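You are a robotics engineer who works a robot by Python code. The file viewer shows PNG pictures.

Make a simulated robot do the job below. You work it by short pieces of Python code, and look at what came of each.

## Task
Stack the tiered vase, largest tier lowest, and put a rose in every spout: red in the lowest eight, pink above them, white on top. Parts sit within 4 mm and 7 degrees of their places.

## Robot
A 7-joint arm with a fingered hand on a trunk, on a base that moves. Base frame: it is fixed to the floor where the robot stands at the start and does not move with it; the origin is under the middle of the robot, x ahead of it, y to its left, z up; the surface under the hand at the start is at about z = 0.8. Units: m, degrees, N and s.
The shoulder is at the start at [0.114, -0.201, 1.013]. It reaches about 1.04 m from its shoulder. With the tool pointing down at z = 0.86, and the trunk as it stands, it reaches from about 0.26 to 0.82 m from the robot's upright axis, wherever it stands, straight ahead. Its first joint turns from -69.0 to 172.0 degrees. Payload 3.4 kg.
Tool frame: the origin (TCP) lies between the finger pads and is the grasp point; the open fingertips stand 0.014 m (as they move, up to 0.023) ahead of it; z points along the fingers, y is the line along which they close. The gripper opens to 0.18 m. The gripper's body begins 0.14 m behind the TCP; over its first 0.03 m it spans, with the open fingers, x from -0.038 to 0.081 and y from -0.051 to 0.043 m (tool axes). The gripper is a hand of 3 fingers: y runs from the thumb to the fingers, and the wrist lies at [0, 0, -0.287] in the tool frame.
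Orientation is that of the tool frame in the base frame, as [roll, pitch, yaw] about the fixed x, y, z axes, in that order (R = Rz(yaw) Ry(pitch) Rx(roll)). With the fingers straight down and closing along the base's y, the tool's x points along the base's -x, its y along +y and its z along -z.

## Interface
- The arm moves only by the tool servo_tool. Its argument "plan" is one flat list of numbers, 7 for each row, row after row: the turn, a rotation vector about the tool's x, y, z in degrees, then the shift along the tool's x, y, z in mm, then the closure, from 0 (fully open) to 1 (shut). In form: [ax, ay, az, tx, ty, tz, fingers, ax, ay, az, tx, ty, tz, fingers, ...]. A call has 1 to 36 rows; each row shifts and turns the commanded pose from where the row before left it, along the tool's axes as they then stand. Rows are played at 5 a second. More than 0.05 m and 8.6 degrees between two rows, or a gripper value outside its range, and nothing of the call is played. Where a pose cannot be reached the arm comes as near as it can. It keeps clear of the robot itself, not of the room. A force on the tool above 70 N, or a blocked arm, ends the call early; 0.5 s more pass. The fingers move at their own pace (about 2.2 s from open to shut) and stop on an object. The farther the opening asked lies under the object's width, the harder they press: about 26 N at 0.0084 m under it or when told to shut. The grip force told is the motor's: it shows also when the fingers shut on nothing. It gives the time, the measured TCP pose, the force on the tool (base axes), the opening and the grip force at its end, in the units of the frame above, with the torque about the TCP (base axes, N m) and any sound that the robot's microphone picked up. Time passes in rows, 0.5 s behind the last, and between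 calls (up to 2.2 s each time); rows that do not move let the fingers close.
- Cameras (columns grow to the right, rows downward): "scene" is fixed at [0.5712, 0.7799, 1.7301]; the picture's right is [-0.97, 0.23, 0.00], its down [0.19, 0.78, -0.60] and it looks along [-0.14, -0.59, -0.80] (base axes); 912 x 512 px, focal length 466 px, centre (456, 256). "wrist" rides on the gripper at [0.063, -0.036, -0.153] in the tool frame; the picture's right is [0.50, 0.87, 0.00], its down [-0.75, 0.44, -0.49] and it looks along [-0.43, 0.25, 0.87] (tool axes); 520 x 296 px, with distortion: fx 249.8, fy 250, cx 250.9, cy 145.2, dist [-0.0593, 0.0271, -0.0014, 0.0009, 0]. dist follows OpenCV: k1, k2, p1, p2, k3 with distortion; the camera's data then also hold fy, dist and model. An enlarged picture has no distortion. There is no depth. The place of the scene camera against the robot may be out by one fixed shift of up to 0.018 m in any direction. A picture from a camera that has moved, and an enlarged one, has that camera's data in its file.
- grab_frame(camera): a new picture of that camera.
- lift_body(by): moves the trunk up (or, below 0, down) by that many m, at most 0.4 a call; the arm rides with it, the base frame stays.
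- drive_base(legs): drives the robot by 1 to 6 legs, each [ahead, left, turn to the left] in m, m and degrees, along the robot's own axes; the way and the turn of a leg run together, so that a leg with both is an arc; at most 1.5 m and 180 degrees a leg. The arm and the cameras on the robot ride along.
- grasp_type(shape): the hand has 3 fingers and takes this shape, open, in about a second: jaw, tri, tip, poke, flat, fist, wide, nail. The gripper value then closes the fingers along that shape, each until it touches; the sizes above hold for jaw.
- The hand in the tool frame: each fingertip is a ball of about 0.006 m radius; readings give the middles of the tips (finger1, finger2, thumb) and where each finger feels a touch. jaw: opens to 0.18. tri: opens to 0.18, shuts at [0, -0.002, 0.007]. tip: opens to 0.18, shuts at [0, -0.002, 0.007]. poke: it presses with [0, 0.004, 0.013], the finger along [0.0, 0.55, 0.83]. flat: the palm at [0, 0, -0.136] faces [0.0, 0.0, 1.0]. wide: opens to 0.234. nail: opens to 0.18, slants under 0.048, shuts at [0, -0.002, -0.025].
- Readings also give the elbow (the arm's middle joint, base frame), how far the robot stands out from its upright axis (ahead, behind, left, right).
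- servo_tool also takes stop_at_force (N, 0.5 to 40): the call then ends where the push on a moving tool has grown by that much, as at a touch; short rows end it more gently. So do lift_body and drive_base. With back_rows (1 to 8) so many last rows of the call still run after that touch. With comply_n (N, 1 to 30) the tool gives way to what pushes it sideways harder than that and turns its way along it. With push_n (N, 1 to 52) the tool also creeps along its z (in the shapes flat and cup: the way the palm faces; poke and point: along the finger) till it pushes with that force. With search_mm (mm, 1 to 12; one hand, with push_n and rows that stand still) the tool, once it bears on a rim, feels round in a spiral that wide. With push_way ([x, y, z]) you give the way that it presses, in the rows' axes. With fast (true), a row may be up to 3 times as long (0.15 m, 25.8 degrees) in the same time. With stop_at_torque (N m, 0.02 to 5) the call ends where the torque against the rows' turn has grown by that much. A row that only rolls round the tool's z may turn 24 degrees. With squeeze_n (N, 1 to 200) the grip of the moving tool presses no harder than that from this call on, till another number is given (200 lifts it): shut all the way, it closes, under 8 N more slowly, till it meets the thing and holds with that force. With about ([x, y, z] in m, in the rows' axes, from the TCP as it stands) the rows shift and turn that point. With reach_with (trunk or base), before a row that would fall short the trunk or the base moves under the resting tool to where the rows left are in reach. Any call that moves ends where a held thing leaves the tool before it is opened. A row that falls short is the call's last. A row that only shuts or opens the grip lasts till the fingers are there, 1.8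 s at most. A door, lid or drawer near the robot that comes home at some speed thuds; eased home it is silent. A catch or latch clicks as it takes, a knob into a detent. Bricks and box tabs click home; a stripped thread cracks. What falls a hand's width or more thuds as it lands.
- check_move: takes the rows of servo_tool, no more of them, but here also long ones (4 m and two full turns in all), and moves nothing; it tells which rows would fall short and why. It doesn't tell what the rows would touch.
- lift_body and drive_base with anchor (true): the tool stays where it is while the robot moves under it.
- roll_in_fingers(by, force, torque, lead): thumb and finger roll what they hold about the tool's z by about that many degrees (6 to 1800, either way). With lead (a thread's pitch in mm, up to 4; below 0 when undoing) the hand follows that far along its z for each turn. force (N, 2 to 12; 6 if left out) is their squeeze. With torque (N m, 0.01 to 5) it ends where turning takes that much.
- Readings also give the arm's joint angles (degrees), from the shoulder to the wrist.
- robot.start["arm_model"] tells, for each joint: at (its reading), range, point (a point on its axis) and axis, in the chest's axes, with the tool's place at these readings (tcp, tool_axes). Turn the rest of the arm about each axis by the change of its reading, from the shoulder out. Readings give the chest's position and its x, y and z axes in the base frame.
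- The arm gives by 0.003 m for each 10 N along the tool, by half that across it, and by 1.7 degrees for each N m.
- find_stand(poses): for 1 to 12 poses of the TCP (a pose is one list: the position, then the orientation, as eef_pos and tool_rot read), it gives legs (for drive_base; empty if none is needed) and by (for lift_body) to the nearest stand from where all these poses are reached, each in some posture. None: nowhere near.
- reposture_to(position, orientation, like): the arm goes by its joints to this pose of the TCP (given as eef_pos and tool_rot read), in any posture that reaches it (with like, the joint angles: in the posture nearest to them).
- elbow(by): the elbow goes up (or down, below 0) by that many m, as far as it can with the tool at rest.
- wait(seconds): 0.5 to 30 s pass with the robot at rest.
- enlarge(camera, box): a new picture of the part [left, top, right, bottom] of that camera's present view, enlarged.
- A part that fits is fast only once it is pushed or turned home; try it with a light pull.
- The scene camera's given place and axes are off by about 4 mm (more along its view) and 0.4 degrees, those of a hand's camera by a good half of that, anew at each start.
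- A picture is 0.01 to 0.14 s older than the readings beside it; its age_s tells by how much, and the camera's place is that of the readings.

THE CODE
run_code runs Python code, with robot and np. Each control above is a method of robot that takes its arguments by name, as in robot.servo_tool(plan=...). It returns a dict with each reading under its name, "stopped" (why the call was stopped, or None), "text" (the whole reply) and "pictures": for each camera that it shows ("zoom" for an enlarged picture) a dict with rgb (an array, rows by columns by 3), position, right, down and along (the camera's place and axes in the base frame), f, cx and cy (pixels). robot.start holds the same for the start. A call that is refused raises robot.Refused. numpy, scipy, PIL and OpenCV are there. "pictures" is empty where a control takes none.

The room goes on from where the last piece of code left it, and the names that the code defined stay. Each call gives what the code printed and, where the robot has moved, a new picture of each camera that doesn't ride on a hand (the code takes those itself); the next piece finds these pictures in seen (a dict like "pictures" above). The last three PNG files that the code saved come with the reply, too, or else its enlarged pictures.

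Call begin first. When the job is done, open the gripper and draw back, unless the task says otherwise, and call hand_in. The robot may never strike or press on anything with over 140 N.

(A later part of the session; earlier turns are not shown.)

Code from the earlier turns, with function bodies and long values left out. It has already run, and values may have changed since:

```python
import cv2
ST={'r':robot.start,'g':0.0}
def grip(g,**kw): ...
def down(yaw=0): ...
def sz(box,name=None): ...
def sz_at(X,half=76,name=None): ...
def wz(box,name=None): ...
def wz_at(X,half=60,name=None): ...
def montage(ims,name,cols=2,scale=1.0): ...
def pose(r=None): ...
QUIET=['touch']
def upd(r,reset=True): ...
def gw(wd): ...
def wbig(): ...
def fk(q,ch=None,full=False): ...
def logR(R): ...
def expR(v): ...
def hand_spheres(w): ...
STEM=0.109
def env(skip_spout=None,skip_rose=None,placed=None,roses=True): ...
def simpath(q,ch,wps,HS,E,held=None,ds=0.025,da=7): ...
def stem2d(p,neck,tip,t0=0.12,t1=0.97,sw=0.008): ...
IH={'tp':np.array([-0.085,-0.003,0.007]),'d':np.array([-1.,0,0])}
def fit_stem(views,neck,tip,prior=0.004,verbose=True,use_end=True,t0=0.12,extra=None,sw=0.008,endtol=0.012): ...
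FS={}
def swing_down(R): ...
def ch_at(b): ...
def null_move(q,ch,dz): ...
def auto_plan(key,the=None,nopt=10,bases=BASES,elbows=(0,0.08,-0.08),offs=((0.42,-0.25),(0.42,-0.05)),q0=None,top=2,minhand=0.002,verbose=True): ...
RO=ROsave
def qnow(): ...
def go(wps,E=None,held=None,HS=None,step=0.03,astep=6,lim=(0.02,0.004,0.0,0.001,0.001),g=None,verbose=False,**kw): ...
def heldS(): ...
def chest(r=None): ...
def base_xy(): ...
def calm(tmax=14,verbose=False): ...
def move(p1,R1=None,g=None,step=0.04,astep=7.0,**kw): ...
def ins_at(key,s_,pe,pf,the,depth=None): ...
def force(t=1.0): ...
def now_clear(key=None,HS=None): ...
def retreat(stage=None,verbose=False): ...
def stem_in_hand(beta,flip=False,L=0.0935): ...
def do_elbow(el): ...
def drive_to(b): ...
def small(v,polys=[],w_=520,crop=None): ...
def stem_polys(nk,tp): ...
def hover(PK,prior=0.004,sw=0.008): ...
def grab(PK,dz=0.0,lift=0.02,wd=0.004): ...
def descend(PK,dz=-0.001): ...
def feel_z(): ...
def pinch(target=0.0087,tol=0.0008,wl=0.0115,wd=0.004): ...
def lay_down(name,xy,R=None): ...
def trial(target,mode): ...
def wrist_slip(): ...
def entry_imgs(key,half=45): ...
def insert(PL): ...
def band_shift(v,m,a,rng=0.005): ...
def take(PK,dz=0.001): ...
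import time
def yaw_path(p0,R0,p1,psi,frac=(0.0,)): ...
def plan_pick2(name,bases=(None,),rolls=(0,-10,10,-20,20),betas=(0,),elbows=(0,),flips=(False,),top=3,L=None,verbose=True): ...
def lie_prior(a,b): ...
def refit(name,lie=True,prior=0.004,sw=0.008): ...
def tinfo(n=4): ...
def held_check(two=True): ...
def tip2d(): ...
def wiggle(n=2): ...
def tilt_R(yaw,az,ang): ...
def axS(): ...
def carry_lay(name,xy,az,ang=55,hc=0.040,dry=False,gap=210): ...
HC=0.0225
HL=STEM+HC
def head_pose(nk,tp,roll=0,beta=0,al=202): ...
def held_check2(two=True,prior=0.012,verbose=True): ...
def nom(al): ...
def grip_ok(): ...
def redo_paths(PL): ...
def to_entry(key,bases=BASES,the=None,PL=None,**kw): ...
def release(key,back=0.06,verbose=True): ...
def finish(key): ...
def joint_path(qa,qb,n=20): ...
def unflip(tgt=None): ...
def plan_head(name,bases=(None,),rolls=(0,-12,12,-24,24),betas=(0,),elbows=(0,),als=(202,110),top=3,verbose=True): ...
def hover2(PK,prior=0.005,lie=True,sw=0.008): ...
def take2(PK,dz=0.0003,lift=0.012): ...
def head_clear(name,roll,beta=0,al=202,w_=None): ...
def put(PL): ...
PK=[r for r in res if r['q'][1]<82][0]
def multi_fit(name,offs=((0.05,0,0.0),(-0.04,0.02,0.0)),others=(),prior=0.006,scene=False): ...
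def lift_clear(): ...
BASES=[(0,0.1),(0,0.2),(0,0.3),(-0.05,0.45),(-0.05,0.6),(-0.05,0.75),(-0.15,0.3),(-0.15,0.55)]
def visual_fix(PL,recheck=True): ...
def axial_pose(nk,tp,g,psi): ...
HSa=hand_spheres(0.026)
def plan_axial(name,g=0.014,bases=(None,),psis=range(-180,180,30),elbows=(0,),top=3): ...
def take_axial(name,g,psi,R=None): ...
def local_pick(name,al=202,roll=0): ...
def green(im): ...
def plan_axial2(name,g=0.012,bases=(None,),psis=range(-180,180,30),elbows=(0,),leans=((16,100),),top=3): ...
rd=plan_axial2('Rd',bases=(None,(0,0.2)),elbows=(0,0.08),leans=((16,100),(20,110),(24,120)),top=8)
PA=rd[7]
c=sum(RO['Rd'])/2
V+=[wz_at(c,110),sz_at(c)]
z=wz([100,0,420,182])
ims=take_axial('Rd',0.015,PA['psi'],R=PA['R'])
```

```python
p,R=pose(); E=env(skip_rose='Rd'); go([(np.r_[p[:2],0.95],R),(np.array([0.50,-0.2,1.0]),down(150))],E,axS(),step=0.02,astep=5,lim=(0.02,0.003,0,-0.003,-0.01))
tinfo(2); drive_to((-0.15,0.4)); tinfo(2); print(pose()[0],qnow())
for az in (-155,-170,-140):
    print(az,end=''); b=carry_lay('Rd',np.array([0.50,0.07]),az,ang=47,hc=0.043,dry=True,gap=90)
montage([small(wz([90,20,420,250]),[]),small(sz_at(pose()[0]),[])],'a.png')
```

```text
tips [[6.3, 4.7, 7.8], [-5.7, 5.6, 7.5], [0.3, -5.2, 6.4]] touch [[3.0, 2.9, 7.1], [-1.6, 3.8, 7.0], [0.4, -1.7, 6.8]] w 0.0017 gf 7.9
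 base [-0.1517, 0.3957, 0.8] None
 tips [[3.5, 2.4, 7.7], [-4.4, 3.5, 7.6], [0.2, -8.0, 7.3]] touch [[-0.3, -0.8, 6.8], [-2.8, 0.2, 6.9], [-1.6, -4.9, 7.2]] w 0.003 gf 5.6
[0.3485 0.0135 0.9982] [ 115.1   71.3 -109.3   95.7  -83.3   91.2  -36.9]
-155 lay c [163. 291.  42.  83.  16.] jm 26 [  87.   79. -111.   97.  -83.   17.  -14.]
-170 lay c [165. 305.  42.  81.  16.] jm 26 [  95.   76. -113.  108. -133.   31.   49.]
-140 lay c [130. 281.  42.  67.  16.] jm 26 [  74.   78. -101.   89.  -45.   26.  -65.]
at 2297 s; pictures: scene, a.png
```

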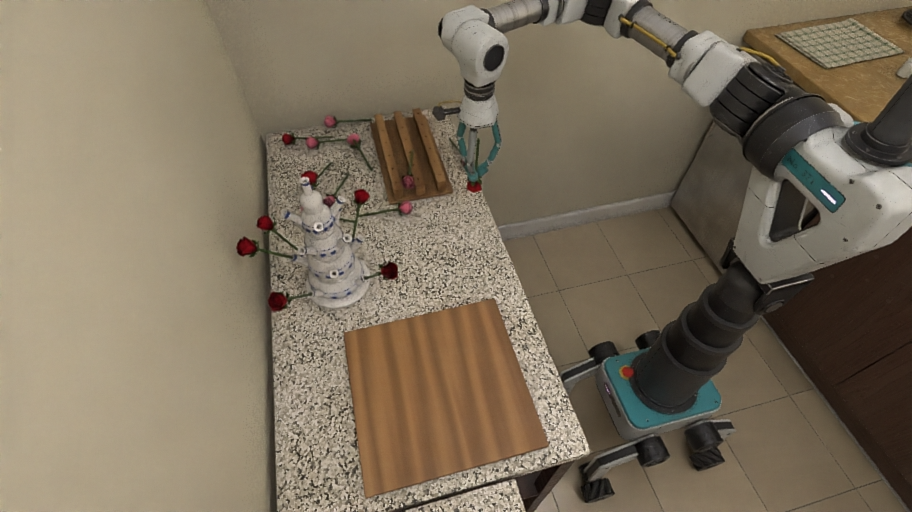

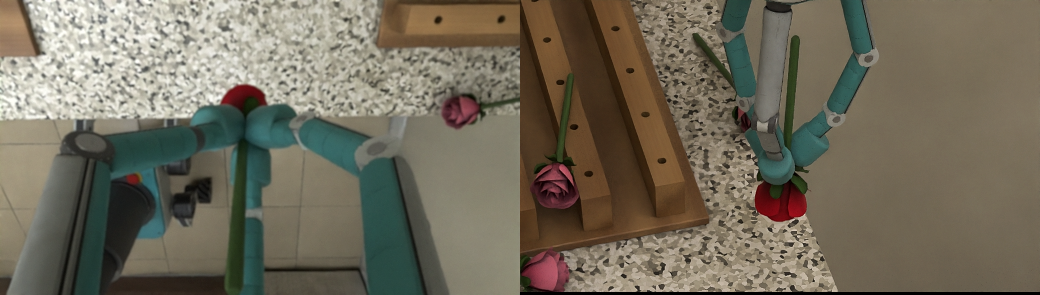

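```python
ims=carry_lay('Rd',np.array([0.50,0.07]),-158,hc=0.045); montage(ims,'a.png')
```

```text
lay c [155. 314.  38.  82.  16.] jm 26 [  83.   81. -111.  100.  -97.    6. -120.]
  q [  74.8   80.6 -102.6   99.8 -103.2    6.4 -115.7] pred [  76.   80. -106.   98.  -93.    4. -126.] c [ 152.  389.   38.   87. 1000.]
 tips [[3.5, 2.4, 7.7], [-4.4, 3.5, 7.6], [0.2, -8.0, 7.3]] touch [[-0.1, -1.4, 6.6], [-4.0, 1.0, 7.2], [-2.3, -5.6, 7.2]] w 0.0027 gf 5.4
stem neck [0.4788 0.0671 0.8153] tip [0.3736 0.0415 0.803 ] az -166.3 el -6.5 views [(32, 5.5, False)] cost 1.3 moved [-3.7 21.1 -0. ]
at 2339 s; pictures: scene, a.png
```

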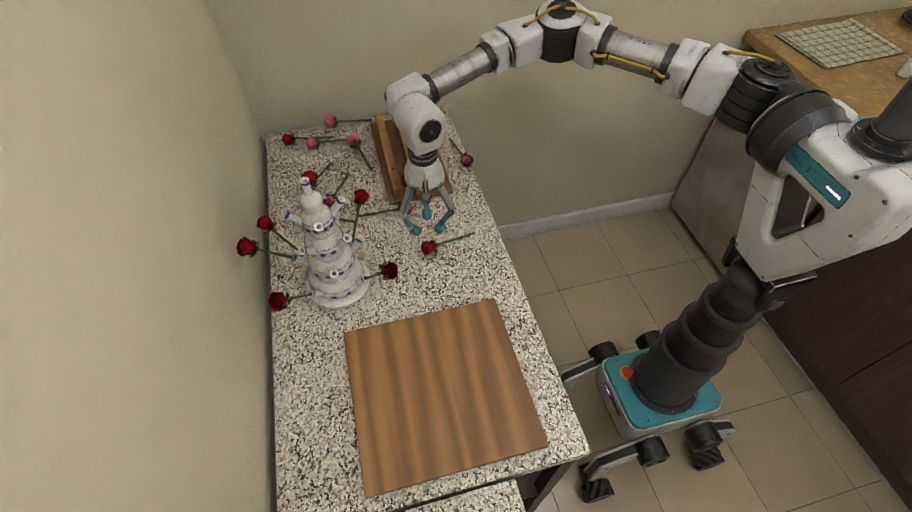

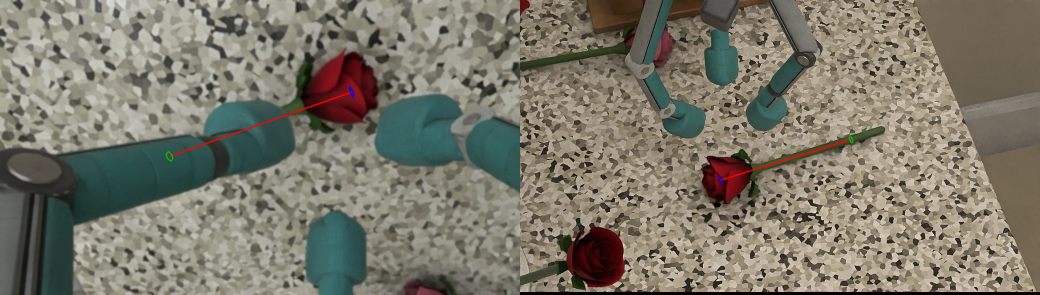

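```python
GM={'loose':False}
def green(im):
    f=cv2.GaussianBlur(im.astype(np.float32),(0,0),0.8); R_,G,B_=f[...,0],f[...,1],f[...,2]; G=G+1e-3
    a=np.clip(np.minimum(((G-R_)/G-0.06)/0.10,((G-B_)/G-0.18)/0.12),0,1)
    if GM['loose']: a=np.maximum(a,np.clip(np.minimum(np.minimum(((G-R_)/G-0.005)/0.05,((G-B_)/G-0.15)/0.10),(80-G)/15),0,1))
    return a*(G>14)
_stem2d=stem2d
def stem2d(p,neck,tip,**kw):
    GM['loose']=False; o=_stem2d(p,neck,tip,**kw)
    if o is None and p['rgb'].shape[1]>600:
        GM['loose']=True; o=_stem2d(p,neck,tip,**kw); GM['loose']=False
        if o is not None and len(o['pts'])<14: o=None
    return o
nk,tp=RO['Rd']; d=(tp-nk)/STEM; d[2]=0; RO['Rd']=(nk+d*0.028,tp+d*0.028); refit('Rd',prior=0.008)
ims=local_pick('Rd'); montage(ims,'a.png')
RO.pop('Rd'); lift_clear(); key=(2,1); PL=to_entry(key,bases=BASES); visual_fix(PL); ims=PL['ims']+entry_imgs(key); montage(ims,'b.png')
```

```text
stem neck [0.4524 0.0629 0.8153] tip [0.3471 0.0373 0.803 ] az -166.3 el -6.5 views [(40, 4.7, True)] cost 0.1 moved [0.6 2.4 0. ]
stem neck [0.4523 0.063  0.8153] tip [0.3471 0.0373 0.803 ] az -166.3 el -6.5 views [(40, 5.1, True), (30, 4.7, True)] cost 0.2 moved [-0. -0.  0.]
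 tips [[18.6, 10.8, 6.9], [-19.0, 11.4, 7.0], [0.6, -22.5, 7.1]] touch [[15.1, 9.4, 7.0], [-15.2, 8.8, 7.4], [-1.5, -18.2, 8.0]] w 0.0315 gf 4.8
 tips [[18.9, 11.8, 7.0], [-18.5, 11.1, 8.0], [0.6, -22.5, 7.1]] touch [[15.1, 10.1, 7.4], [-15.0, 9.0, 9.2], [-1.4, -18.0, 9.0]] w 0.0304 gf 4.6
 in hand tip [-121.9  -48.2   12.5] d [-0.931 -0.362  0.042] centre [ 0.6 -0.7  6.9] change [-0.4  1.7  4.9] 2 2 0.6
 lift c [171. 321.  70.  90.  55.] jm 23
(2, 1) sc 31 phi 72 88 base [-0.15  0.55] el 0 of (0.42, -0.25) c [126. 180. 144.  31.  26.] ins [126. 180. 144.  31.] jm 14 q [  25.   45.  -15.   91. -150.   16. -133.]
 base [-0.149, 0.5441, 0.1] None
 tips [[18.9, 11.7, 6.3], [-17.9, 10.0, 8.6], [0.6, -22.5, 7.1]] touch [[14.0, 9.6, 7.4], [-14.8, 8.8, 8.2], [-1.2, -18.6, 8.0]] w 0.0312 gf 4.0
 tips [[18.8, 10.5, 7.3], [-18.5, 9.5, 7.3], [0.6, -22.5, 7.1]] touch [[15.2, 10.0, 7.0], [-14.8, 9.1, 8.5], [-0.8, -18.0, 8.4]] w 0.0321 gf 5.5
 in hand tip [-122.4  -47.1   15.5] d [-0.933 -0.355  0.066] centre [ 0.2 -0.4  6.9] change [-0.5  1.1  3.1] 1 1 0.2
 in hand tip [-122.5  -45.6   19.2] d [-0.934 -0.344  0.094] centre [ 0.4 -0.4  6.8] change [-0.1  1.5  3.7] 1 1 0.6
 clear [162. 180. 193.  49.] q [  79.6   59.8  -84.7   83.2 -124.1   11.  -120.6]
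 in hand tip [-122.5  -48.    13.7] d [-0.932 -0.358  0.05 ] centre [ 0.1 -0.9  7.1] change [-0.  -2.3 -5.5] 1 1 1.8
 mouth shift (array([-0.2, -0.5]), 0.53)
at 2433 s; pictures: scene, a.png, b.png
```

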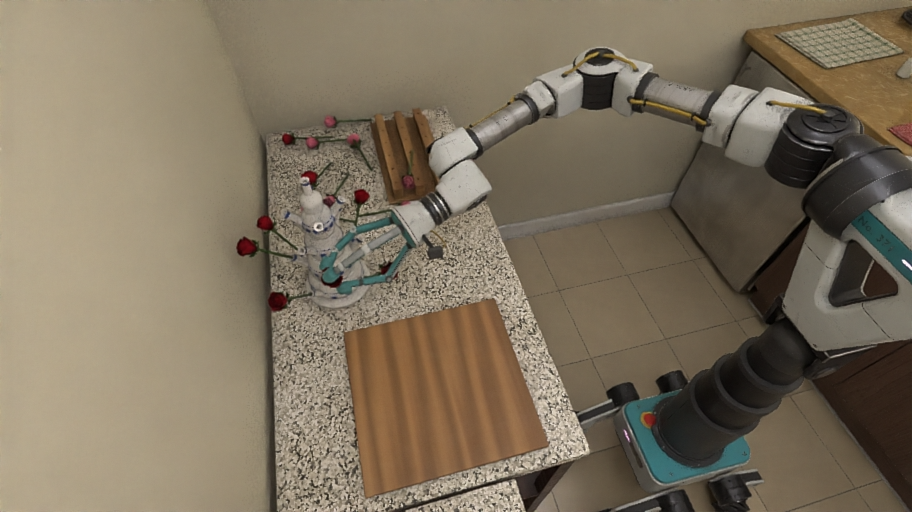

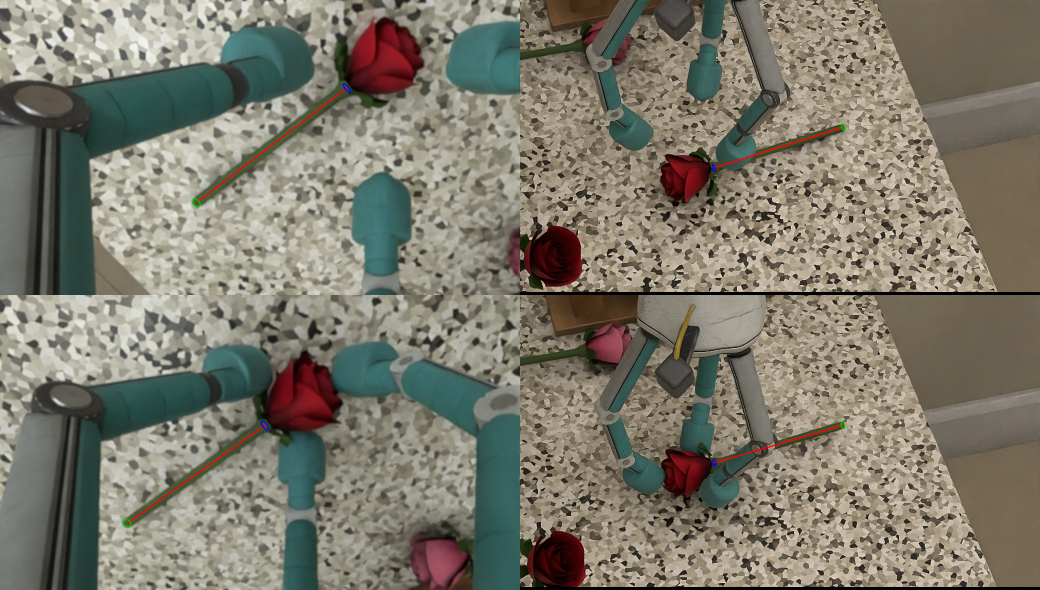

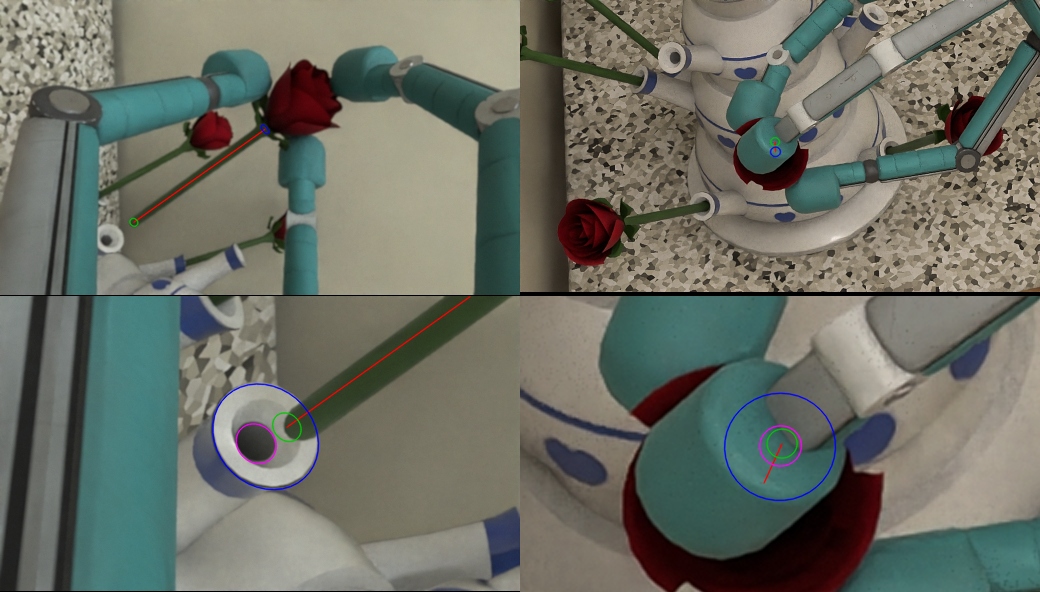

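```python
IH['tp']=np.array([-0.1225,-0.0464,0.0172]); d=IH['tp']-np.array([0.0003,-0.0005,0.0069]); IH['d']=d/np.linalg.norm(d)
p1,R1=ins_at(key,0.004,PL['pe'],PL['pf'],None); move(p1,R1,step=0.002,astep=1); calm(); put(PL)
```

```text
bottom at 33.2 axial 2.15 lateral 0.32 clear [129. 181. 147.  31.]
 placed: views 1 off axis 3.3 deg tilt 43.2
 retreat c [ 180.  262.  153.   38. 1000.] jm 0
at 2477 s; pictures: scene, a.png
```

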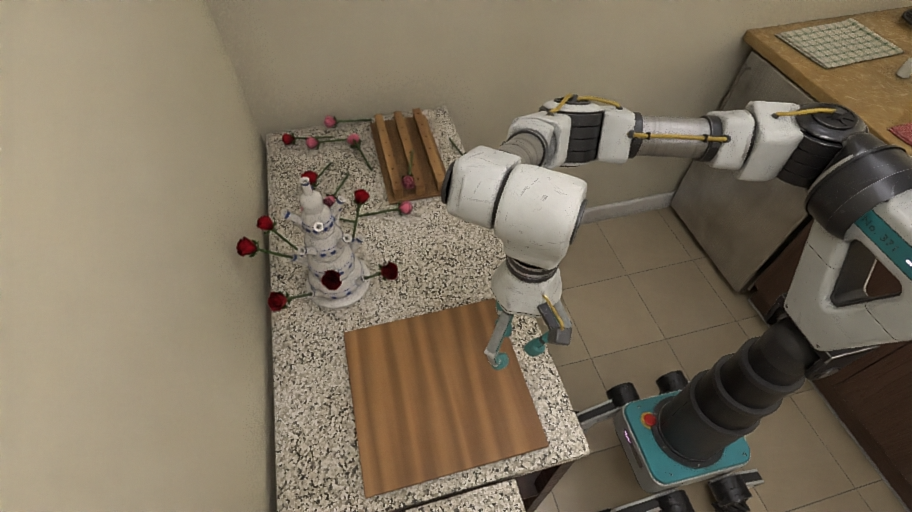

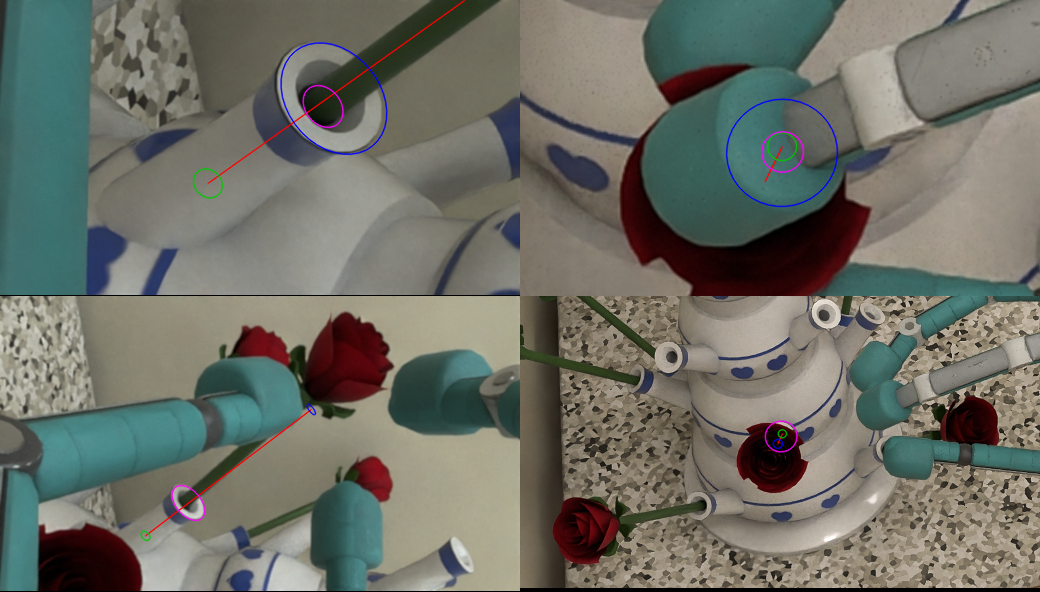

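```python
print(qnow(),chest()[0])
go([(np.array([0.40,0.32,1.08]),down(180))]); calm(); print(qnow())
t0=time.time()
res=plan_head('Rc',bases=((0,0.1),(0,0.0),(0,0.2)),als=(202,110,194,118),rolls=(-16,-22,-28),betas=(0,8,16),elbows=(0,0.08,0.14),top=10); print(time.time()-t0)
```

```text
[  89.3   23.1  -62.8   78.7  -98.5  114.8 -104. ] [-0.1339  0.5408  1.2451]
  q [ 97.1  47.9 -77.8  87.9 -87.4 106.1 -49.4] pred [ 84.  45. -59.  88. -97. 115. -51.] c [ 319.  379.  258.  205. 1000.]
[ 97.1  47.9 -77.8  87.9 -87.4 106.1 -49.4]
Rc sc 0 al 194 roll -16 beta 16 base [0.  0.1] el 0.08 c [34. 50. -2. 25.] jm 19 q [  82.   36. -106.   21.  -85.   49. -115.]
Rc sc -0 al 194 roll -16 beta 16 base [0.  0.1] el 0.14 c [41. 50. -2. 25.] jm 13 q [  86.   35. -125.   22.  -67.   45. -115.]
Rc sc -1 al 202 roll -16 beta 16 base [0.  0.1] el 0.08 c [34. 45. -3. 19.] jm 19 q [  82.   36. -105.   21.  -85.   49. -123.]
Rc sc -1 al 202 roll -16 beta 16 base [0.  0.1] el 0.14 c [41. 45. -3. 19.] jm 14 q [  86.   35. -124.   22.  -67.   45. -123.]
Rc sc -1 al 202 roll -16 beta 16 base [0.  0.1] el 0 c [32. 45. -3. 19.] jm 15 q [  77.   36.  -79.   22. -108.   53. -123.]
Rc sc -1 al 194 roll -16 beta 16 base [0.  0.1] el 0 c [32. 50. -2. 25.] jm 15 q [  77.   36.  -79.   22. -108.   53. -115.]
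Rc sc -3 al 194 roll -22 beta 16 base [0.  0.1] el 0.08 c [35. 50. -5. 26.] jm 23 q [  84.   35. -109.   25.  -94.   48. -105.]
Rc sc -3 al 194 roll -22 beta 16 base [0.  0.1] el 0 c [33. 50. -5. 26.] jm 15 q [  77.   36.  -82.   26. -116.   54. -106.]
Rc sc -4 al 194 roll -22 beta 16 base [0.  0.1] el 0.14 c [44. 50. -5. 26.] jm 12 q [  88.   33. -129.   26.  -76.   44. -106.]
Rc sc -4 al 202 roll -22 beta 16 base [0.  0.1] el 0.08 c [35. 48. -6. 19.] jm 23 q [  84.   35. -108.   25.  -94.   48. -113.]
5.477874994277954
at 2484 s; pictures: scene
```

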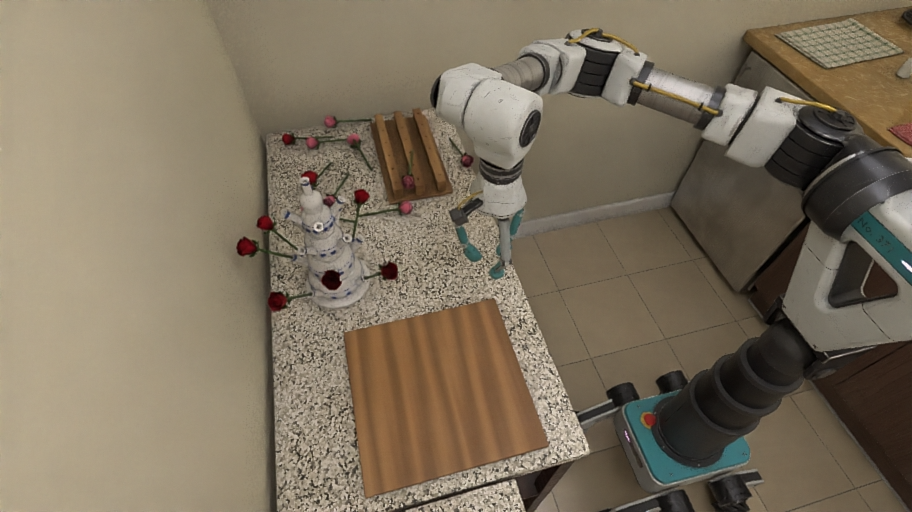

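```python
res=plan_head('Rc',bases=((0.05,0.1),(0.08,0.1),(0.08,0.17)),als=(202,194,110),rolls=(-14,-18,-22),betas=(0,5,10),elbows=(0,0.08),top=8)
s=seen['scene']; pol=[]
for x in (0.28,0.36):
    pol.append(np.array([[x,-0.3,0.05],[x,0.6,0.05]]))
montage([small(sz([440,200,760,512]),pol,w_=900)],'a.png',cols=1)
```

```text
Rc sc 4 al 202 roll -14 beta 5 base [0.08 0.17] el 0 c [36. 31.  0. 25.] jm 14 q [  78.   41.  -79.   18. -104.   64. -132.]
Rc sc 4 al 194 roll -14 beta 5 base [0.08 0.17] el 0 c [36. 34.  1. 32.] jm 14 q [  78.   41.  -79.   18. -104.   64. -124.]
Rc sc 4 al 202 roll -14 beta 5 base [0.08 0.17] el 0.08 c [36. 31.  0. 25.] jm 16 q [  83.   40. -107.   18.  -79.   60. -132.]
Rc sc 4 al 194 roll -18 beta 5 base [0.08 0.17] el 0.08 c [54. 33. -1. 32.] jm 20 q [  84.   41. -109.   23.  -85.   58. -117.]
Rc sc 4 al 194 roll -14 beta 5 base [0.08 0.17] el 0.08 c [36. 34.  1. 32.] jm 16 q [  83.   40. -108.   18.  -79.   60. -124.]
Rc sc 4 al 194 roll -18 beta 5 base [0.08 0.17] el 0 c [54. 33. -1. 32.] jm 14 q [  78.   42.  -80.   24. -109.   64. -117.]
Rc sc 4 al 202 roll -18 beta 5 base [0.08 0.17] el 0.08 c [54. 31. -2. 25.] jm 20 q [  84.   41. -109.   23.  -85.   58. -125.]
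Rc sc 4 al 202 roll -18 beta 5 base [0.08 0.17] el 0 c [54. 31. -2. 25.] jm 14 q [  78.   42.  -80.   24. -109.   64. -125.]
at 2484 s; pictures: a.png
```

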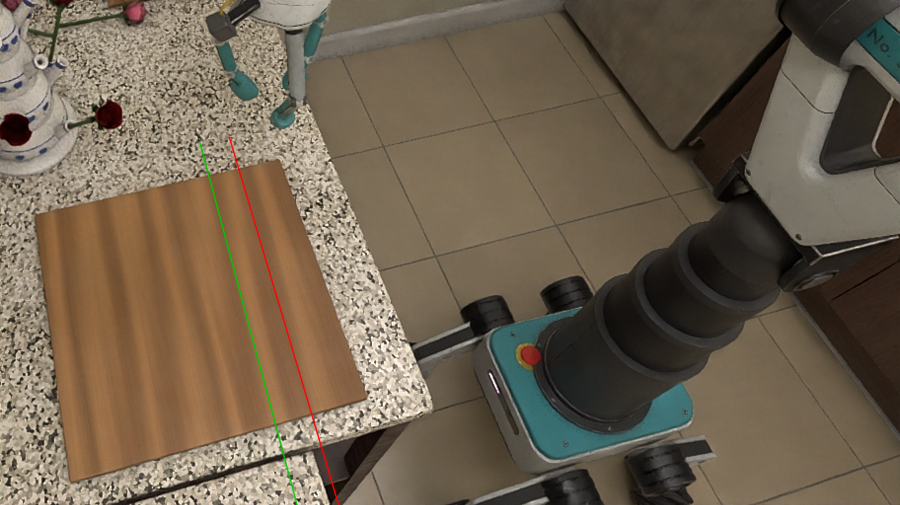

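```python
WO=0.046; HSo=hand_spheres(WO)
res=plan_head('Rc',bases=((0,0.1),(0,0.05),(0,0.0)),als=(202,194),rolls=(-16,-19,-22),betas=(8,12,16),elbows=(0.08,0.14),top=10)
```

```text
Rc sc 1 al 194 roll -16 beta 16 base [0.  0.1] el 0.14 c [41. 52. -0. 25.] jm 13 q [  86.   35. -125.   22.  -67.   45. -115.]
Rc sc 0 al 202 roll -16 beta 16 base [0.  0.1] el 0.14 c [41. 47. -2. 19.] jm 14 q [  86.   35. -124.   22.  -67.   45. -123.]
Rc sc 0 al 194 roll -19 beta 16 base [0.  0.1] el 0.08 c [35. 53. -2. 25.] jm 22 q [  83.   35. -107.   24.  -89.   48. -110.]
Rc sc 0 al 194 roll -19 beta 12 base [0.  0.1] el 0.14 c [44. 46. -1. 27.] jm 5 q [  82.   27. -125.    7.  -65.   52. -120.]
Rc sc 0 al 202 roll -16 beta 16 base [0.  0.1] el 0.08 c [34. 47. -2. 19.] jm 19 q [  82.   36. -105.   21.  -85.   49. -123.]
Rc sc 0 al 194 roll -19 beta 12 base [0.  0.1] el 0.08 c [35. 46. -1. 27.] jm 4 q [  80.   27. -105.    6.  -84.   53. -121.]
Rc sc 0 al 194 roll -16 beta 16 base [0.  0.1] el 0.08 c [34. 52. -0. 25.] jm 19 q [  82.   36. -106.   21.  -85.   49. -115.]
Rc sc -0 al 194 roll -19 beta 16 base [0.  0.1] el 0.14 c [43. 53. -2. 25.] jm 13 q [  87.   34. -127.   24.  -72.   45. -110.]
Rc sc -0 al 202 roll -19 beta 12 base [0.  0.1] el 0.14 c [44. 44. -2. 21.] jm 5 q [  82.   27. -124.    7.  -65.   52. -128.]
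Rc sc -0 al 202 roll -19 beta 16 base [0.  0.1] el 0.08 c [35. 50. -3. 19.] jm 22 q [  83.   35. -107.   24.  -89.   48. -118.]
at 2484 s; pictures: none, as the robot has not moved
```

```python
PK=res[0]; ims=hover2(PK,lie=True,prior=0.005); print(qnow(),now_clear(HS=HSo),head_clear('Rc',PK['roll'],PK['beta'],PK['al']),force(1.0)); montage(ims,'a.png')
```

```text
base [0.0014, 0.0853, 0.5] None
REFUSED [ 0.55 -0.33  1.04] True [  17.  148.  183.  149. 1000.] [ 94.  66. -79.  80. -92. 103. -90.] every row is in reach
Traceback (most recent call last):
  File "code179", line 1, in <module>
    PK=res[0]; ims=hover2(PK,lie=True,prior=0.005); print(qnow(),now_clear(HS=HSo),head_clear('Rc',PK['roll'],PK['beta'],PK['al']),force(1.0)); montage(ims,'a.png')
                   ~~~~~~^^^^^^^^^^^^^^^^^^^^^^^^^
  File "code144", line 3, in hover2
    grip(gw(WO),squeeze_n=6); drive_to(PK['b']); do_elbow(PK['el']); go(PK['A'],E,HS=HSo,lim=(0.02,0.003,-0.004,-0.004,0)); calm()
                                                                     ~~^^^^^^^^^^^^^^^^^^^^^^^^^^^^^^^^^^^^^^^^^^^^^^^^^^^
  File "code83", line 8, in go
    print('REFUSED',p1,r['ok'],(r['c']*1000).round(0),r['q'].round(0),c.split('\nfingertips')[0]); raise RuntimeError('path')
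                                                                                                   ^^^^^^^^^^^^^^^^^^^^^^^^^^
RuntimeError: path
at 2504 s; pictures: scene
```

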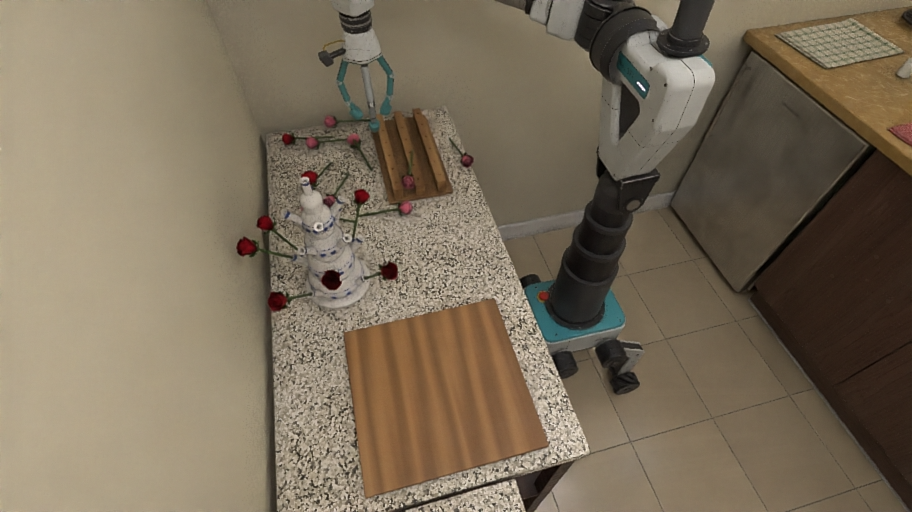

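```python
print(qnow(),ST['r']['elbow'],now_clear(HS=HSo),pose()[0])
r=upd(robot.elbow(by=0.12)); calm(); print(qnow(),ST['r']['elbow'],now_clear(HS=HSo),pose()[0])
```

```text
[ 97.2  47.8 -77.8  87.9 -87.4 106.2 -49.3] [0.316, -0.3728, 1.2686] [ 89. 236. 224. 139.] [ 0.5543 -0.1299  1.0809]
[ 97.2  47.8 -77.8  87.9 -87.4 106.2 -49.3] [0.316, -0.3728, 1.2686] [ 89. 236. 224. 139.] [ 0.5543 -0.1299  1.0809]
at 2508 s; pictures: scene
```

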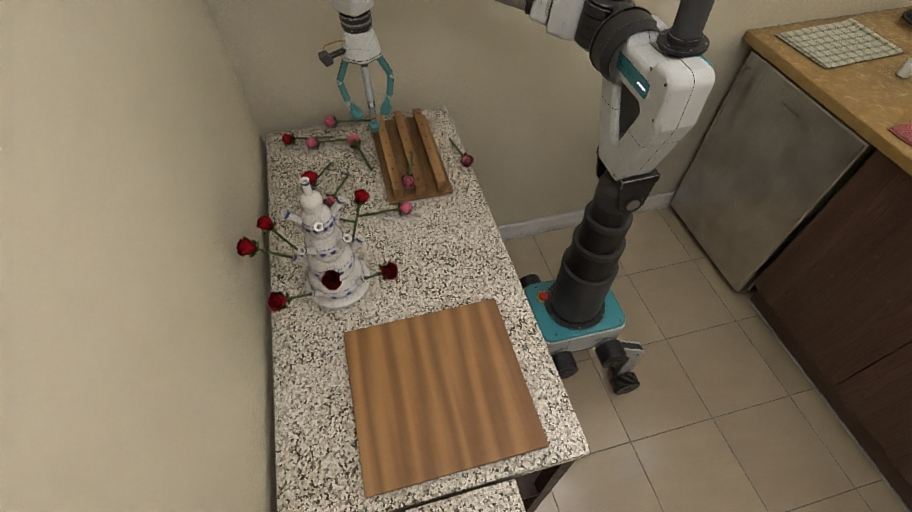

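```python
print(r['text'][:400]); print(QUIET)
r=upd(robot.elbow(by=0.04)); print(r['text'][:300]); calm(); print(qnow(),ST['r']['elbow'])
for dz in (0.04,0.08,0.14): print(dz,null_move(qnow(),chest(),dz).round(0))
```

```text
clock: 2505.6
eef_pos: [0.5543, -0.1299, 1.081]
tool_rot: [179.9, 0.2, 0.6]
contact_force: [0.1, 0.8, -0.1]
moment: [0.0, 0.03, 0.01]
gripper_width: 0.0455
gripper_force: 0.1
shape: jaw
fingertips: [[0.025, 0.0144, 0.0068], [-0.0246, 0.0143, 0.0073], [0.0001, -0.0299, 0.0082]]
joint angles: [97.2, 47.8, -77.8, 87.9, -87.4, 106.2, -49.3]
elbow: [0.316, -0.3728, 1.2686]
trunk travel left (down, up):
['touch']
clock: 2508.8
eef_pos: [0.5543, -0.1299, 1.081]
tool_rot: [179.9, 0.1, 0.6]
contact_force: [1.3, -0.8, 0.0]
moment: [0.04, 0.01, -0.03]
gripper_width: 0.0455
gripper_force: 0.0
shape: jaw
fingertips: [[0.025, 0.0144, 0.0068], [-0.0246, 0.0143, 0.0073], [0.0001, -0.0299, 0.0082]]
joint angles: [97.2,
[ 97.2  47.8 -77.8  87.9 -87.4 106.2 -49.3] [0.316, -0.3728, 1.2686]
0.04 [107.  48. -92.  88. -81.  99. -50.]
0.08 [ 117.   48. -107.   88.  -74.   92.  -52.]
0.14 [ 131.   43. -129.   89.  -63.   81.  -56.]
at 2521 s; pictures: scene
```

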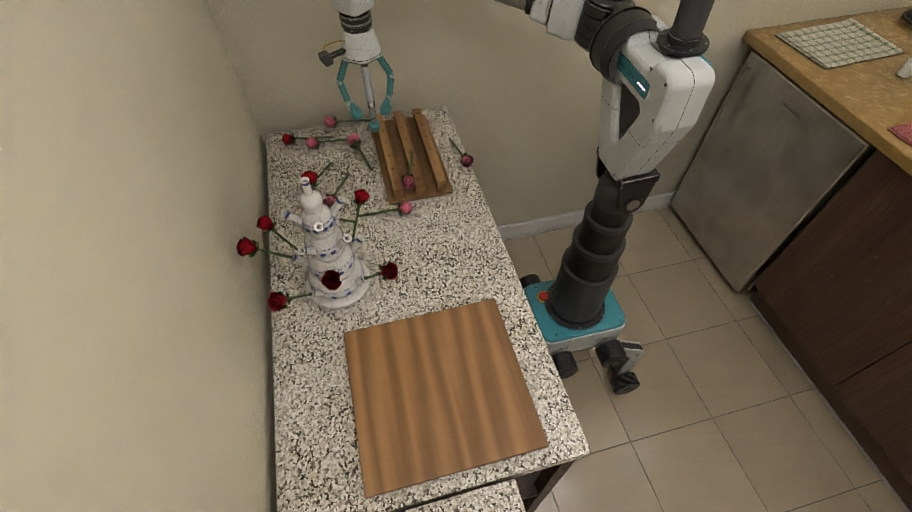

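```python
def do_elbow(el):
    if not el: return
    q0=qnow(); qb=null_move(q0,chest(),el); r=upd(robot.elbow(by=float(el))); calm()
    if np.abs(qnow()-qb).max()>10:
        r=ST['r']; r=upd(robot.reposture_to(position=list(r['eef_pos']),orientation=list(r['tool_rot']),like=[float(x) for x in qb])); calm()
    print(' elbow',q0[:3],'->',qnow()[:3],'wanted',qb[:3].round(0))
do_elbow(0.13); print(qnow(),ST['r']['elbow'],now_clear(HS=HSo),pose()[0],force(1.0))
```

```text
elbow [ 97.2  47.8 -77.8] -> [ 97.1  47.5 -77.6] wanted [ 129.   44. -125.]
[ 97.1  47.5 -77.6  87.3 -87.3 106.4 -49.8] [0.3188, -0.3728, 1.2729] [ 90. 236. 225. 140.] [ 0.5541 -0.1292  1.082 ] [-0.29 -0.03  0.06]
at 2530 s; pictures: scene
```

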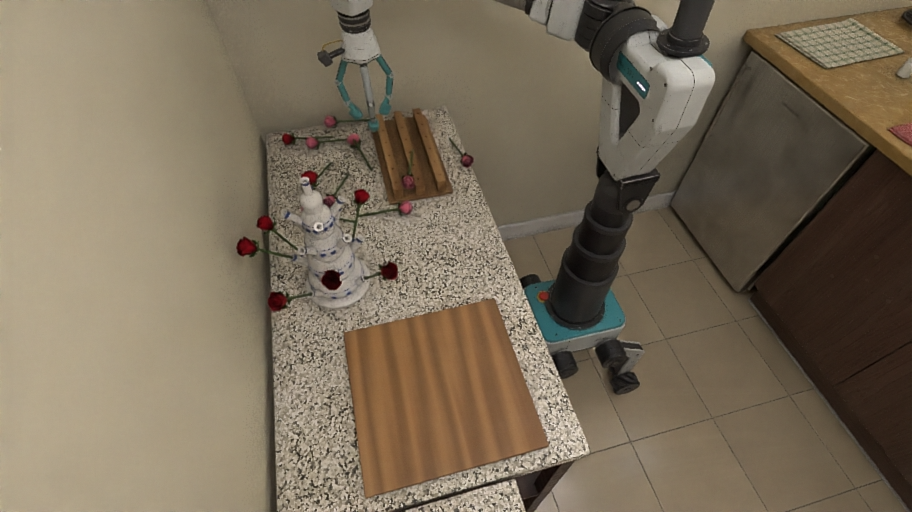

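```python
nk,tp=RO['Rc']; E=env(skip_rose='Rc'); q0=qnow(); ch=chest(); out=[]
for roll in (-16,-19,-22):
  for be in (12,16):
    for al in (194,202):
      pg,Rg=head_pose(nk,tp,roll,be,al); h=-Rg[:,2]
      for mid in ([0.66,-0.22,1.0],[0.70,-0.28,0.98],[0.64,-0.2,0.96]):
        Rm=down(swing_down(Rg)); W=[(np.array(mid),Rm@expR(logR(Rm.T@Rg)*0.6)),(pg+h*0.10,Rg),(pg+h*0.055,Rg),(pg,Rg)]
        r=simpath(q0,ch,W,HSo,E)
        if r['ok']: out.append((r['c'][0],roll,be,al,mid,(r['c'][:4]*1000).round(0),r['jm'],r['q'].round(0),W))
out.sort(key=lambda o:-o[0])
for o in out[:10]: print(o[1:8])
```

```text
(-22, 12, 202, [0.66, -0.22, 1.0], array([72., 43., -3., 21.]), np.float64(9.506234613579807), array([  79.,   32.,  -84.,   19., -114.,   57., -117.]))
(-22, 12, 202, [0.64, -0.2, 0.96], array([72., 43., -3., 21.]), np.float64(9.997879117935781), array([  79.,   32.,  -84.,   19., -114.,   57., -117.]))
(-22, 12, 202, [0.7, -0.28, 0.98], array([72., 43., -3., 21.]), np.float64(9.403021963365319), array([  79.,   32.,  -84.,   19., -114.,   57., -117.]))
(-22, 12, 194, [0.66, -0.22, 1.0], array([72., 46., -3., 27.]), np.float64(9.634160506869534), array([  79.,   32.,  -83.,   19., -114.,   57., -109.]))
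(-22, 12, 194, [0.64, -0.2, 0.96], array([72., 46., -3., 27.]), np.float64(10.126249413205954), array([  79.,   32.,  -83.,   19., -114.,   57., -109.]))
(-22, 12, 194, [0.7, -0.28, 0.98], array([72., 46., -3., 27.]), np.float64(9.496997839528177), array([  79.,   32.,  -83.,   19., -114.,   57., -109.]))
(-22, 16, 202, [0.64, -0.2, 0.96], array([71., 50., -4., 19.]), np.float64(10.181606135323534), array([  78.,   38.,  -85.,   31., -116.,   55., -111.]))
(-22, 16, 202, [0.7, -0.28, 0.98], array([71., 50., -4., 19.]), np.float64(9.533511149164212), array([  78.,   38.,  -85.,   31., -116.,   55., -111.]))
(-22, 16, 202, [0.66, -0.22, 1.0], array([71., 50., -4., 19.]), np.float64(9.69188433269261), array([  78.,   38.,  -85.,   31., -116.,   55., -111.]))
(-22, 16, 194, [0.64, -0.2, 0.96], array([71., 52., -3., 25.]), np.float64(10.321743521981233), array([  78.,   38.,  -85.,   31., -116.,   55., -103.]))
at 2530 s; pictures: none, as the robot has not moved
```

```python
for o in out:
    if o[4][0]==0.66: print(o[1:4],o[5],round(o[6]),o[7])
o=[o for o in out if o[1:4]==(-16,16,194) and o[4][0]==0.66]
o=([x for x in out if x[1:4]==(-16,12,194) and x[4][0]==0.66 and x[7][3]>13] or o)[0]; print('use',o[1:4])
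PK=dict(name='Rc',roll=o[1],beta=o[2],al=o[3]); go(o[8][:3],E,HS=HSo,step=0.025,verbose=True); calm(); ims=refit('Rc'); print(now_clear(HS=HSo),head_clear('Rc',PK['roll'],PK['beta'],PK['al']),force(1.0)); montage(ims,'a.png')
```

```text
(-22, 12, 202) [72. 43. -3. 21.] 10 [  79.   32.  -84.   19. -114.   57. -117.]
(-22, 12, 194) [72. 46. -3. 27.] 10 [  79.   32.  -83.   19. -114.   57. -109.]
(-22, 16, 202) [71. 50. -4. 19.] 10 [  78.   38.  -85.   31. -116.   55. -111.]
(-22, 16, 194) [71. 52. -3. 25.] 10 [  78.   38.  -85.   31. -116.   55. -103.]
(-19, 12, 202) [57. 44. -2. 21.] 10 [  79.   32.  -82.   17. -110.   57. -121.]
(-19, 12, 194) [57. 46. -1. 27.] 10 [  79.   32.  -81.   17. -111.   57. -113.]
(-19, 16, 202) [56. 50. -3. 19.] 10 [  78.   38.  -83.   29. -112.   54. -114.]
(-19, 16, 194) [56. 52. -2. 25.] 10 [  78.   38.  -83.   29. -112.   54. -106.]
(-16, 12, 202) [43. 44. -1. 21.] 10 [  79.   31.  -80.   13. -107.   57. -126.]
(-16, 12, 194) [43. 46.  0. 28.] 10 [  79.   31.  -79.   13. -107.   57. -118.]
(-16, 16, 202) [41. 47. -2. 19.] 10 [  77.   38.  -81.   27. -108.   54. -119.]
(-16, 16, 194) [41. 52. -0. 25.] 10 [  77.   38.  -81.   27. -109.   54. -111.]
use (-16, 16, 194)
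  q [  92.7   50.3  -82.5   82.7 -106.6   91.3  -72.8] pred [  93.   50.  -83.   81. -106.   91.  -74.] c [  79.  176.  176.  122. 1000.]
  q [  87.7   51.2  -88.5   56.4 -111.5   66.2  -94. ] pred [  84.   50.  -83.   54. -113.   66.  -96.] c [  61.   80.   88.   58. 1000.]
  q [  83.5   47.7  -87.6   47.4 -109.9   60.4  -98.2] pred [  83.   46.  -88.   45. -109.   60. -100.] c [  56.   67.   48.   32. 1000.]
stem neck [ 0.7819 -0.4398  0.8152] tip [ 0.6736 -0.4376  0.803 ] az 178.9 el -6.5 views [(40, 5.4, True), (26, 4.6, True)] cost 0.6 moved [0.9 1.4 2.3]
[54. 66. 47. 31.] {'wall': 52, 'table': 0, 'vase': 247} [-0.1  -0.18 -0.24]
at 2543 s; pictures: scene, a.png
```

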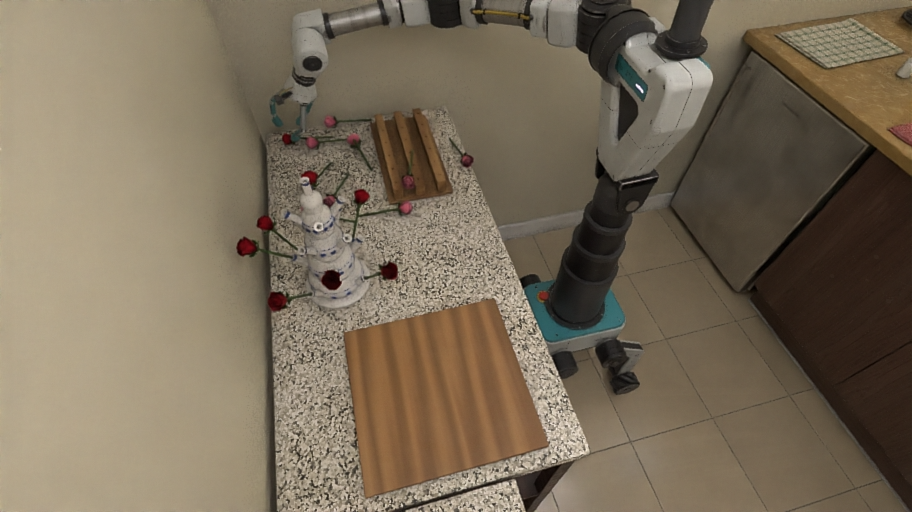

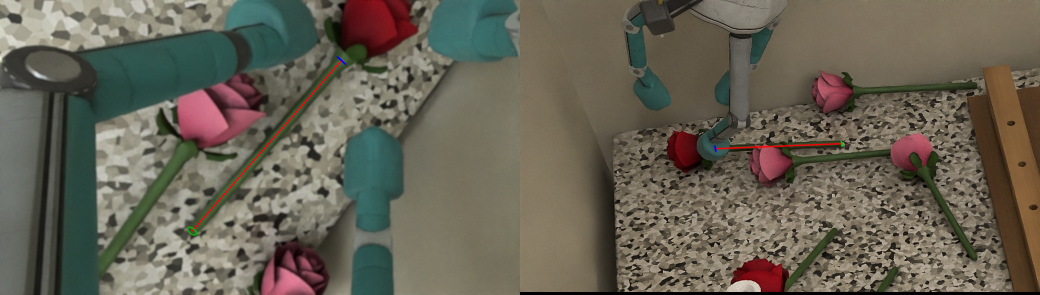

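```python
PK['beta']=14; ims=take2(PK,dz=0.0015); print(now_clear(),qnow()); montage(ims,'a.png')
```

```text
tips [[18.3, 11.1, 7.3], [-19.3, 11.6, 6.5], [0.1, -19.1, 7.4]] touch [[14.6, 10.1, 6.2], [-16.7, 8.8, 8.2], [0.2, -15.6, 7.0]] w 0.0307 gf 5.9
 tips [[17.7, 10.8, 6.5], [-20.1, 12.2, 6.7], [0.1, -19.1, 7.4]] touch [[14.3, 9.0, 6.0], [-15.8, 9.1, 7.1], [-0.1, -15.6, 6.8]] w 0.0313 gf 6.2
 in hand tip [-124.3  -32.   -22.7] d [-0.946 -0.245 -0.214] centre [0.  0.2 5.4] change [-1.  -1.3  0.3] 2 2 4.1
[43. 53. 14. -3.] [  80.9   38.5  -85.6   28.3 -106.5   58.7 -108.5]
at 2578 s; pictures: scene, a.png
```

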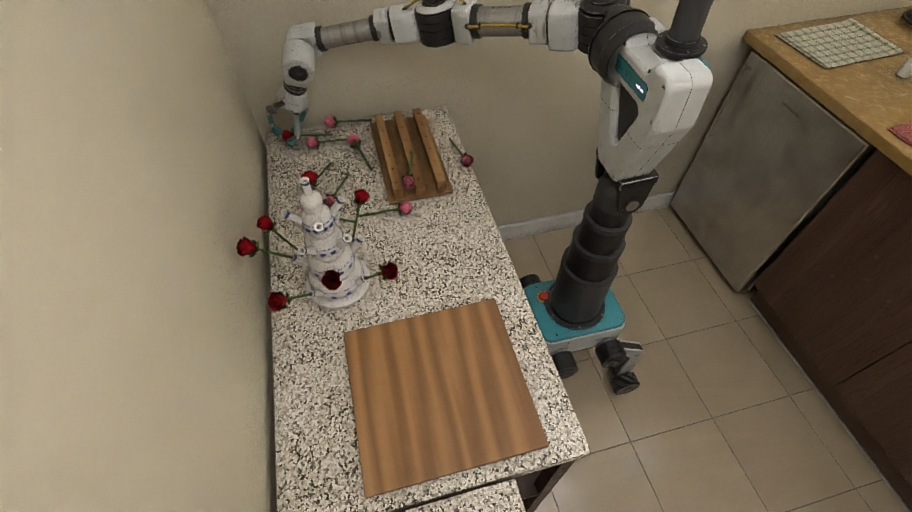

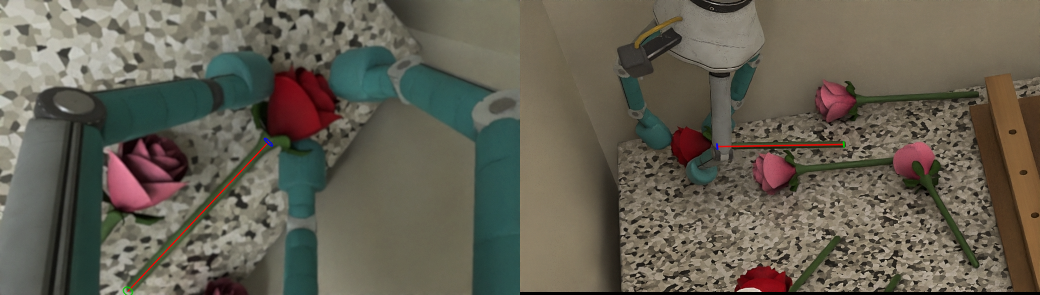

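```python
def held_check2(two=True,prior=0.012,verbose=True):
    p,R=pose(); tp_=p+R@IH['tp']; nk_=tp_-R@IH['d']*STEM; V=[wz_at(nk_*0.55+tp_*0.45,130),sz_at((nk_+tp_)/2)]
    def ex(a,b):
        a=R.T@(a-p); b=R.T@(b-p); g=a-(b-a)/STEM*HC; return (g-IH['g'])/0.0012
    nk_,tp_=fit_stem(V if two else V[:1],nk_,tp_,prior=prior,t0=0.2,extra=ex,sw=0.012,verbose=False)
    old=IH['tp'].copy(); IH['tp']=R.T@(tp_-p); IH['d']=R.T@(tp_-nk_)/STEM
    if verbose: print(' in hand tip',(IH['tp']*1000).round(1),'d',IH['d'].round(3),'centre',((IH['tp']-IH['d']*HL)*1000).round(1),'change',((IH['tp']-old)*1000).round(1),FS['n'],FS['ends'],round(FS['cost'],1))
    return [small(v,stem_polys(nk_,tp_)) for v in V]
RO.pop('Rc'); WO=0.054; HSo=hand_spheres(WO); p,R=pose(); E=env()
go([(p-R[:,2]*0.05+[0,0,0.03],R),o[8][0],(np.array([0.50,-0.1,1.06]),down(180))],E,heldS(),step=0.025,lim=(0.02,0.003,-0.002,-0.003,-0.006)); calm(); grip_ok(); held_check2()
key=(2,2); r22=auto_plan(key,bases=BASES,elbows=(0,),top=4)
```

```text
tips [[19.2, 10.7, 7.3], [-20.2, 10.6, 7.1], [-0.8, -20.9, 6.8]] touch [[14.2, 10.6, 5.9], [-16.5, 9.5, 7.2], [0.3, -15.9, 7.2]] w 0.031 gf 4.3
 in hand tip [-124.8  -34.   -20. ] d [-0.946 -0.255 -0.203] centre [-0.5 -0.5  6.7] change [-0.5 -2.   2.7] 2 2 0.5
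(2, 2) sc 7 phi 72 88 base [0.  0.1] el 0 of (0.42, -0.25) c [ 37. 163. 115.   4.  19.] ins [ 39. 182. 115.   4.] jm 12 q [ 57.  36. -77.  54. -11.  90. 102.]
(2, 2) sc 7 phi 88 88 base [0.  0.2] el 0 of (0.42, -0.25) c [ 43. 201. 115.   4.  21.] ins [ 43. 201. 115.   4.] jm 12 q [ 62.  40. -86.  45.  -3. 103.  98.]
(2, 2) sc 7 phi 88 88 base [0.  0.1] el 0 of (0.42, -0.25) c [ 27. 201. 115.   4.  20.] ins [ 41. 201. 115.   4.] jm 14 q [ 60.  36. -83.  55.  -6.  89. 100.]
(2, 2) sc 7 phi 88 88 base [0.  0.1] el 0 of (0.42, -0.05) c [ 41. 201. 115.   4.  27.] ins [ 41. 201. 115.   4.] jm 5 q [  70.   38. -104.   58.    9.   88.   91.]
at 2591 s; pictures: scene, 3189_zoom.png, 3190_zoom.png
```

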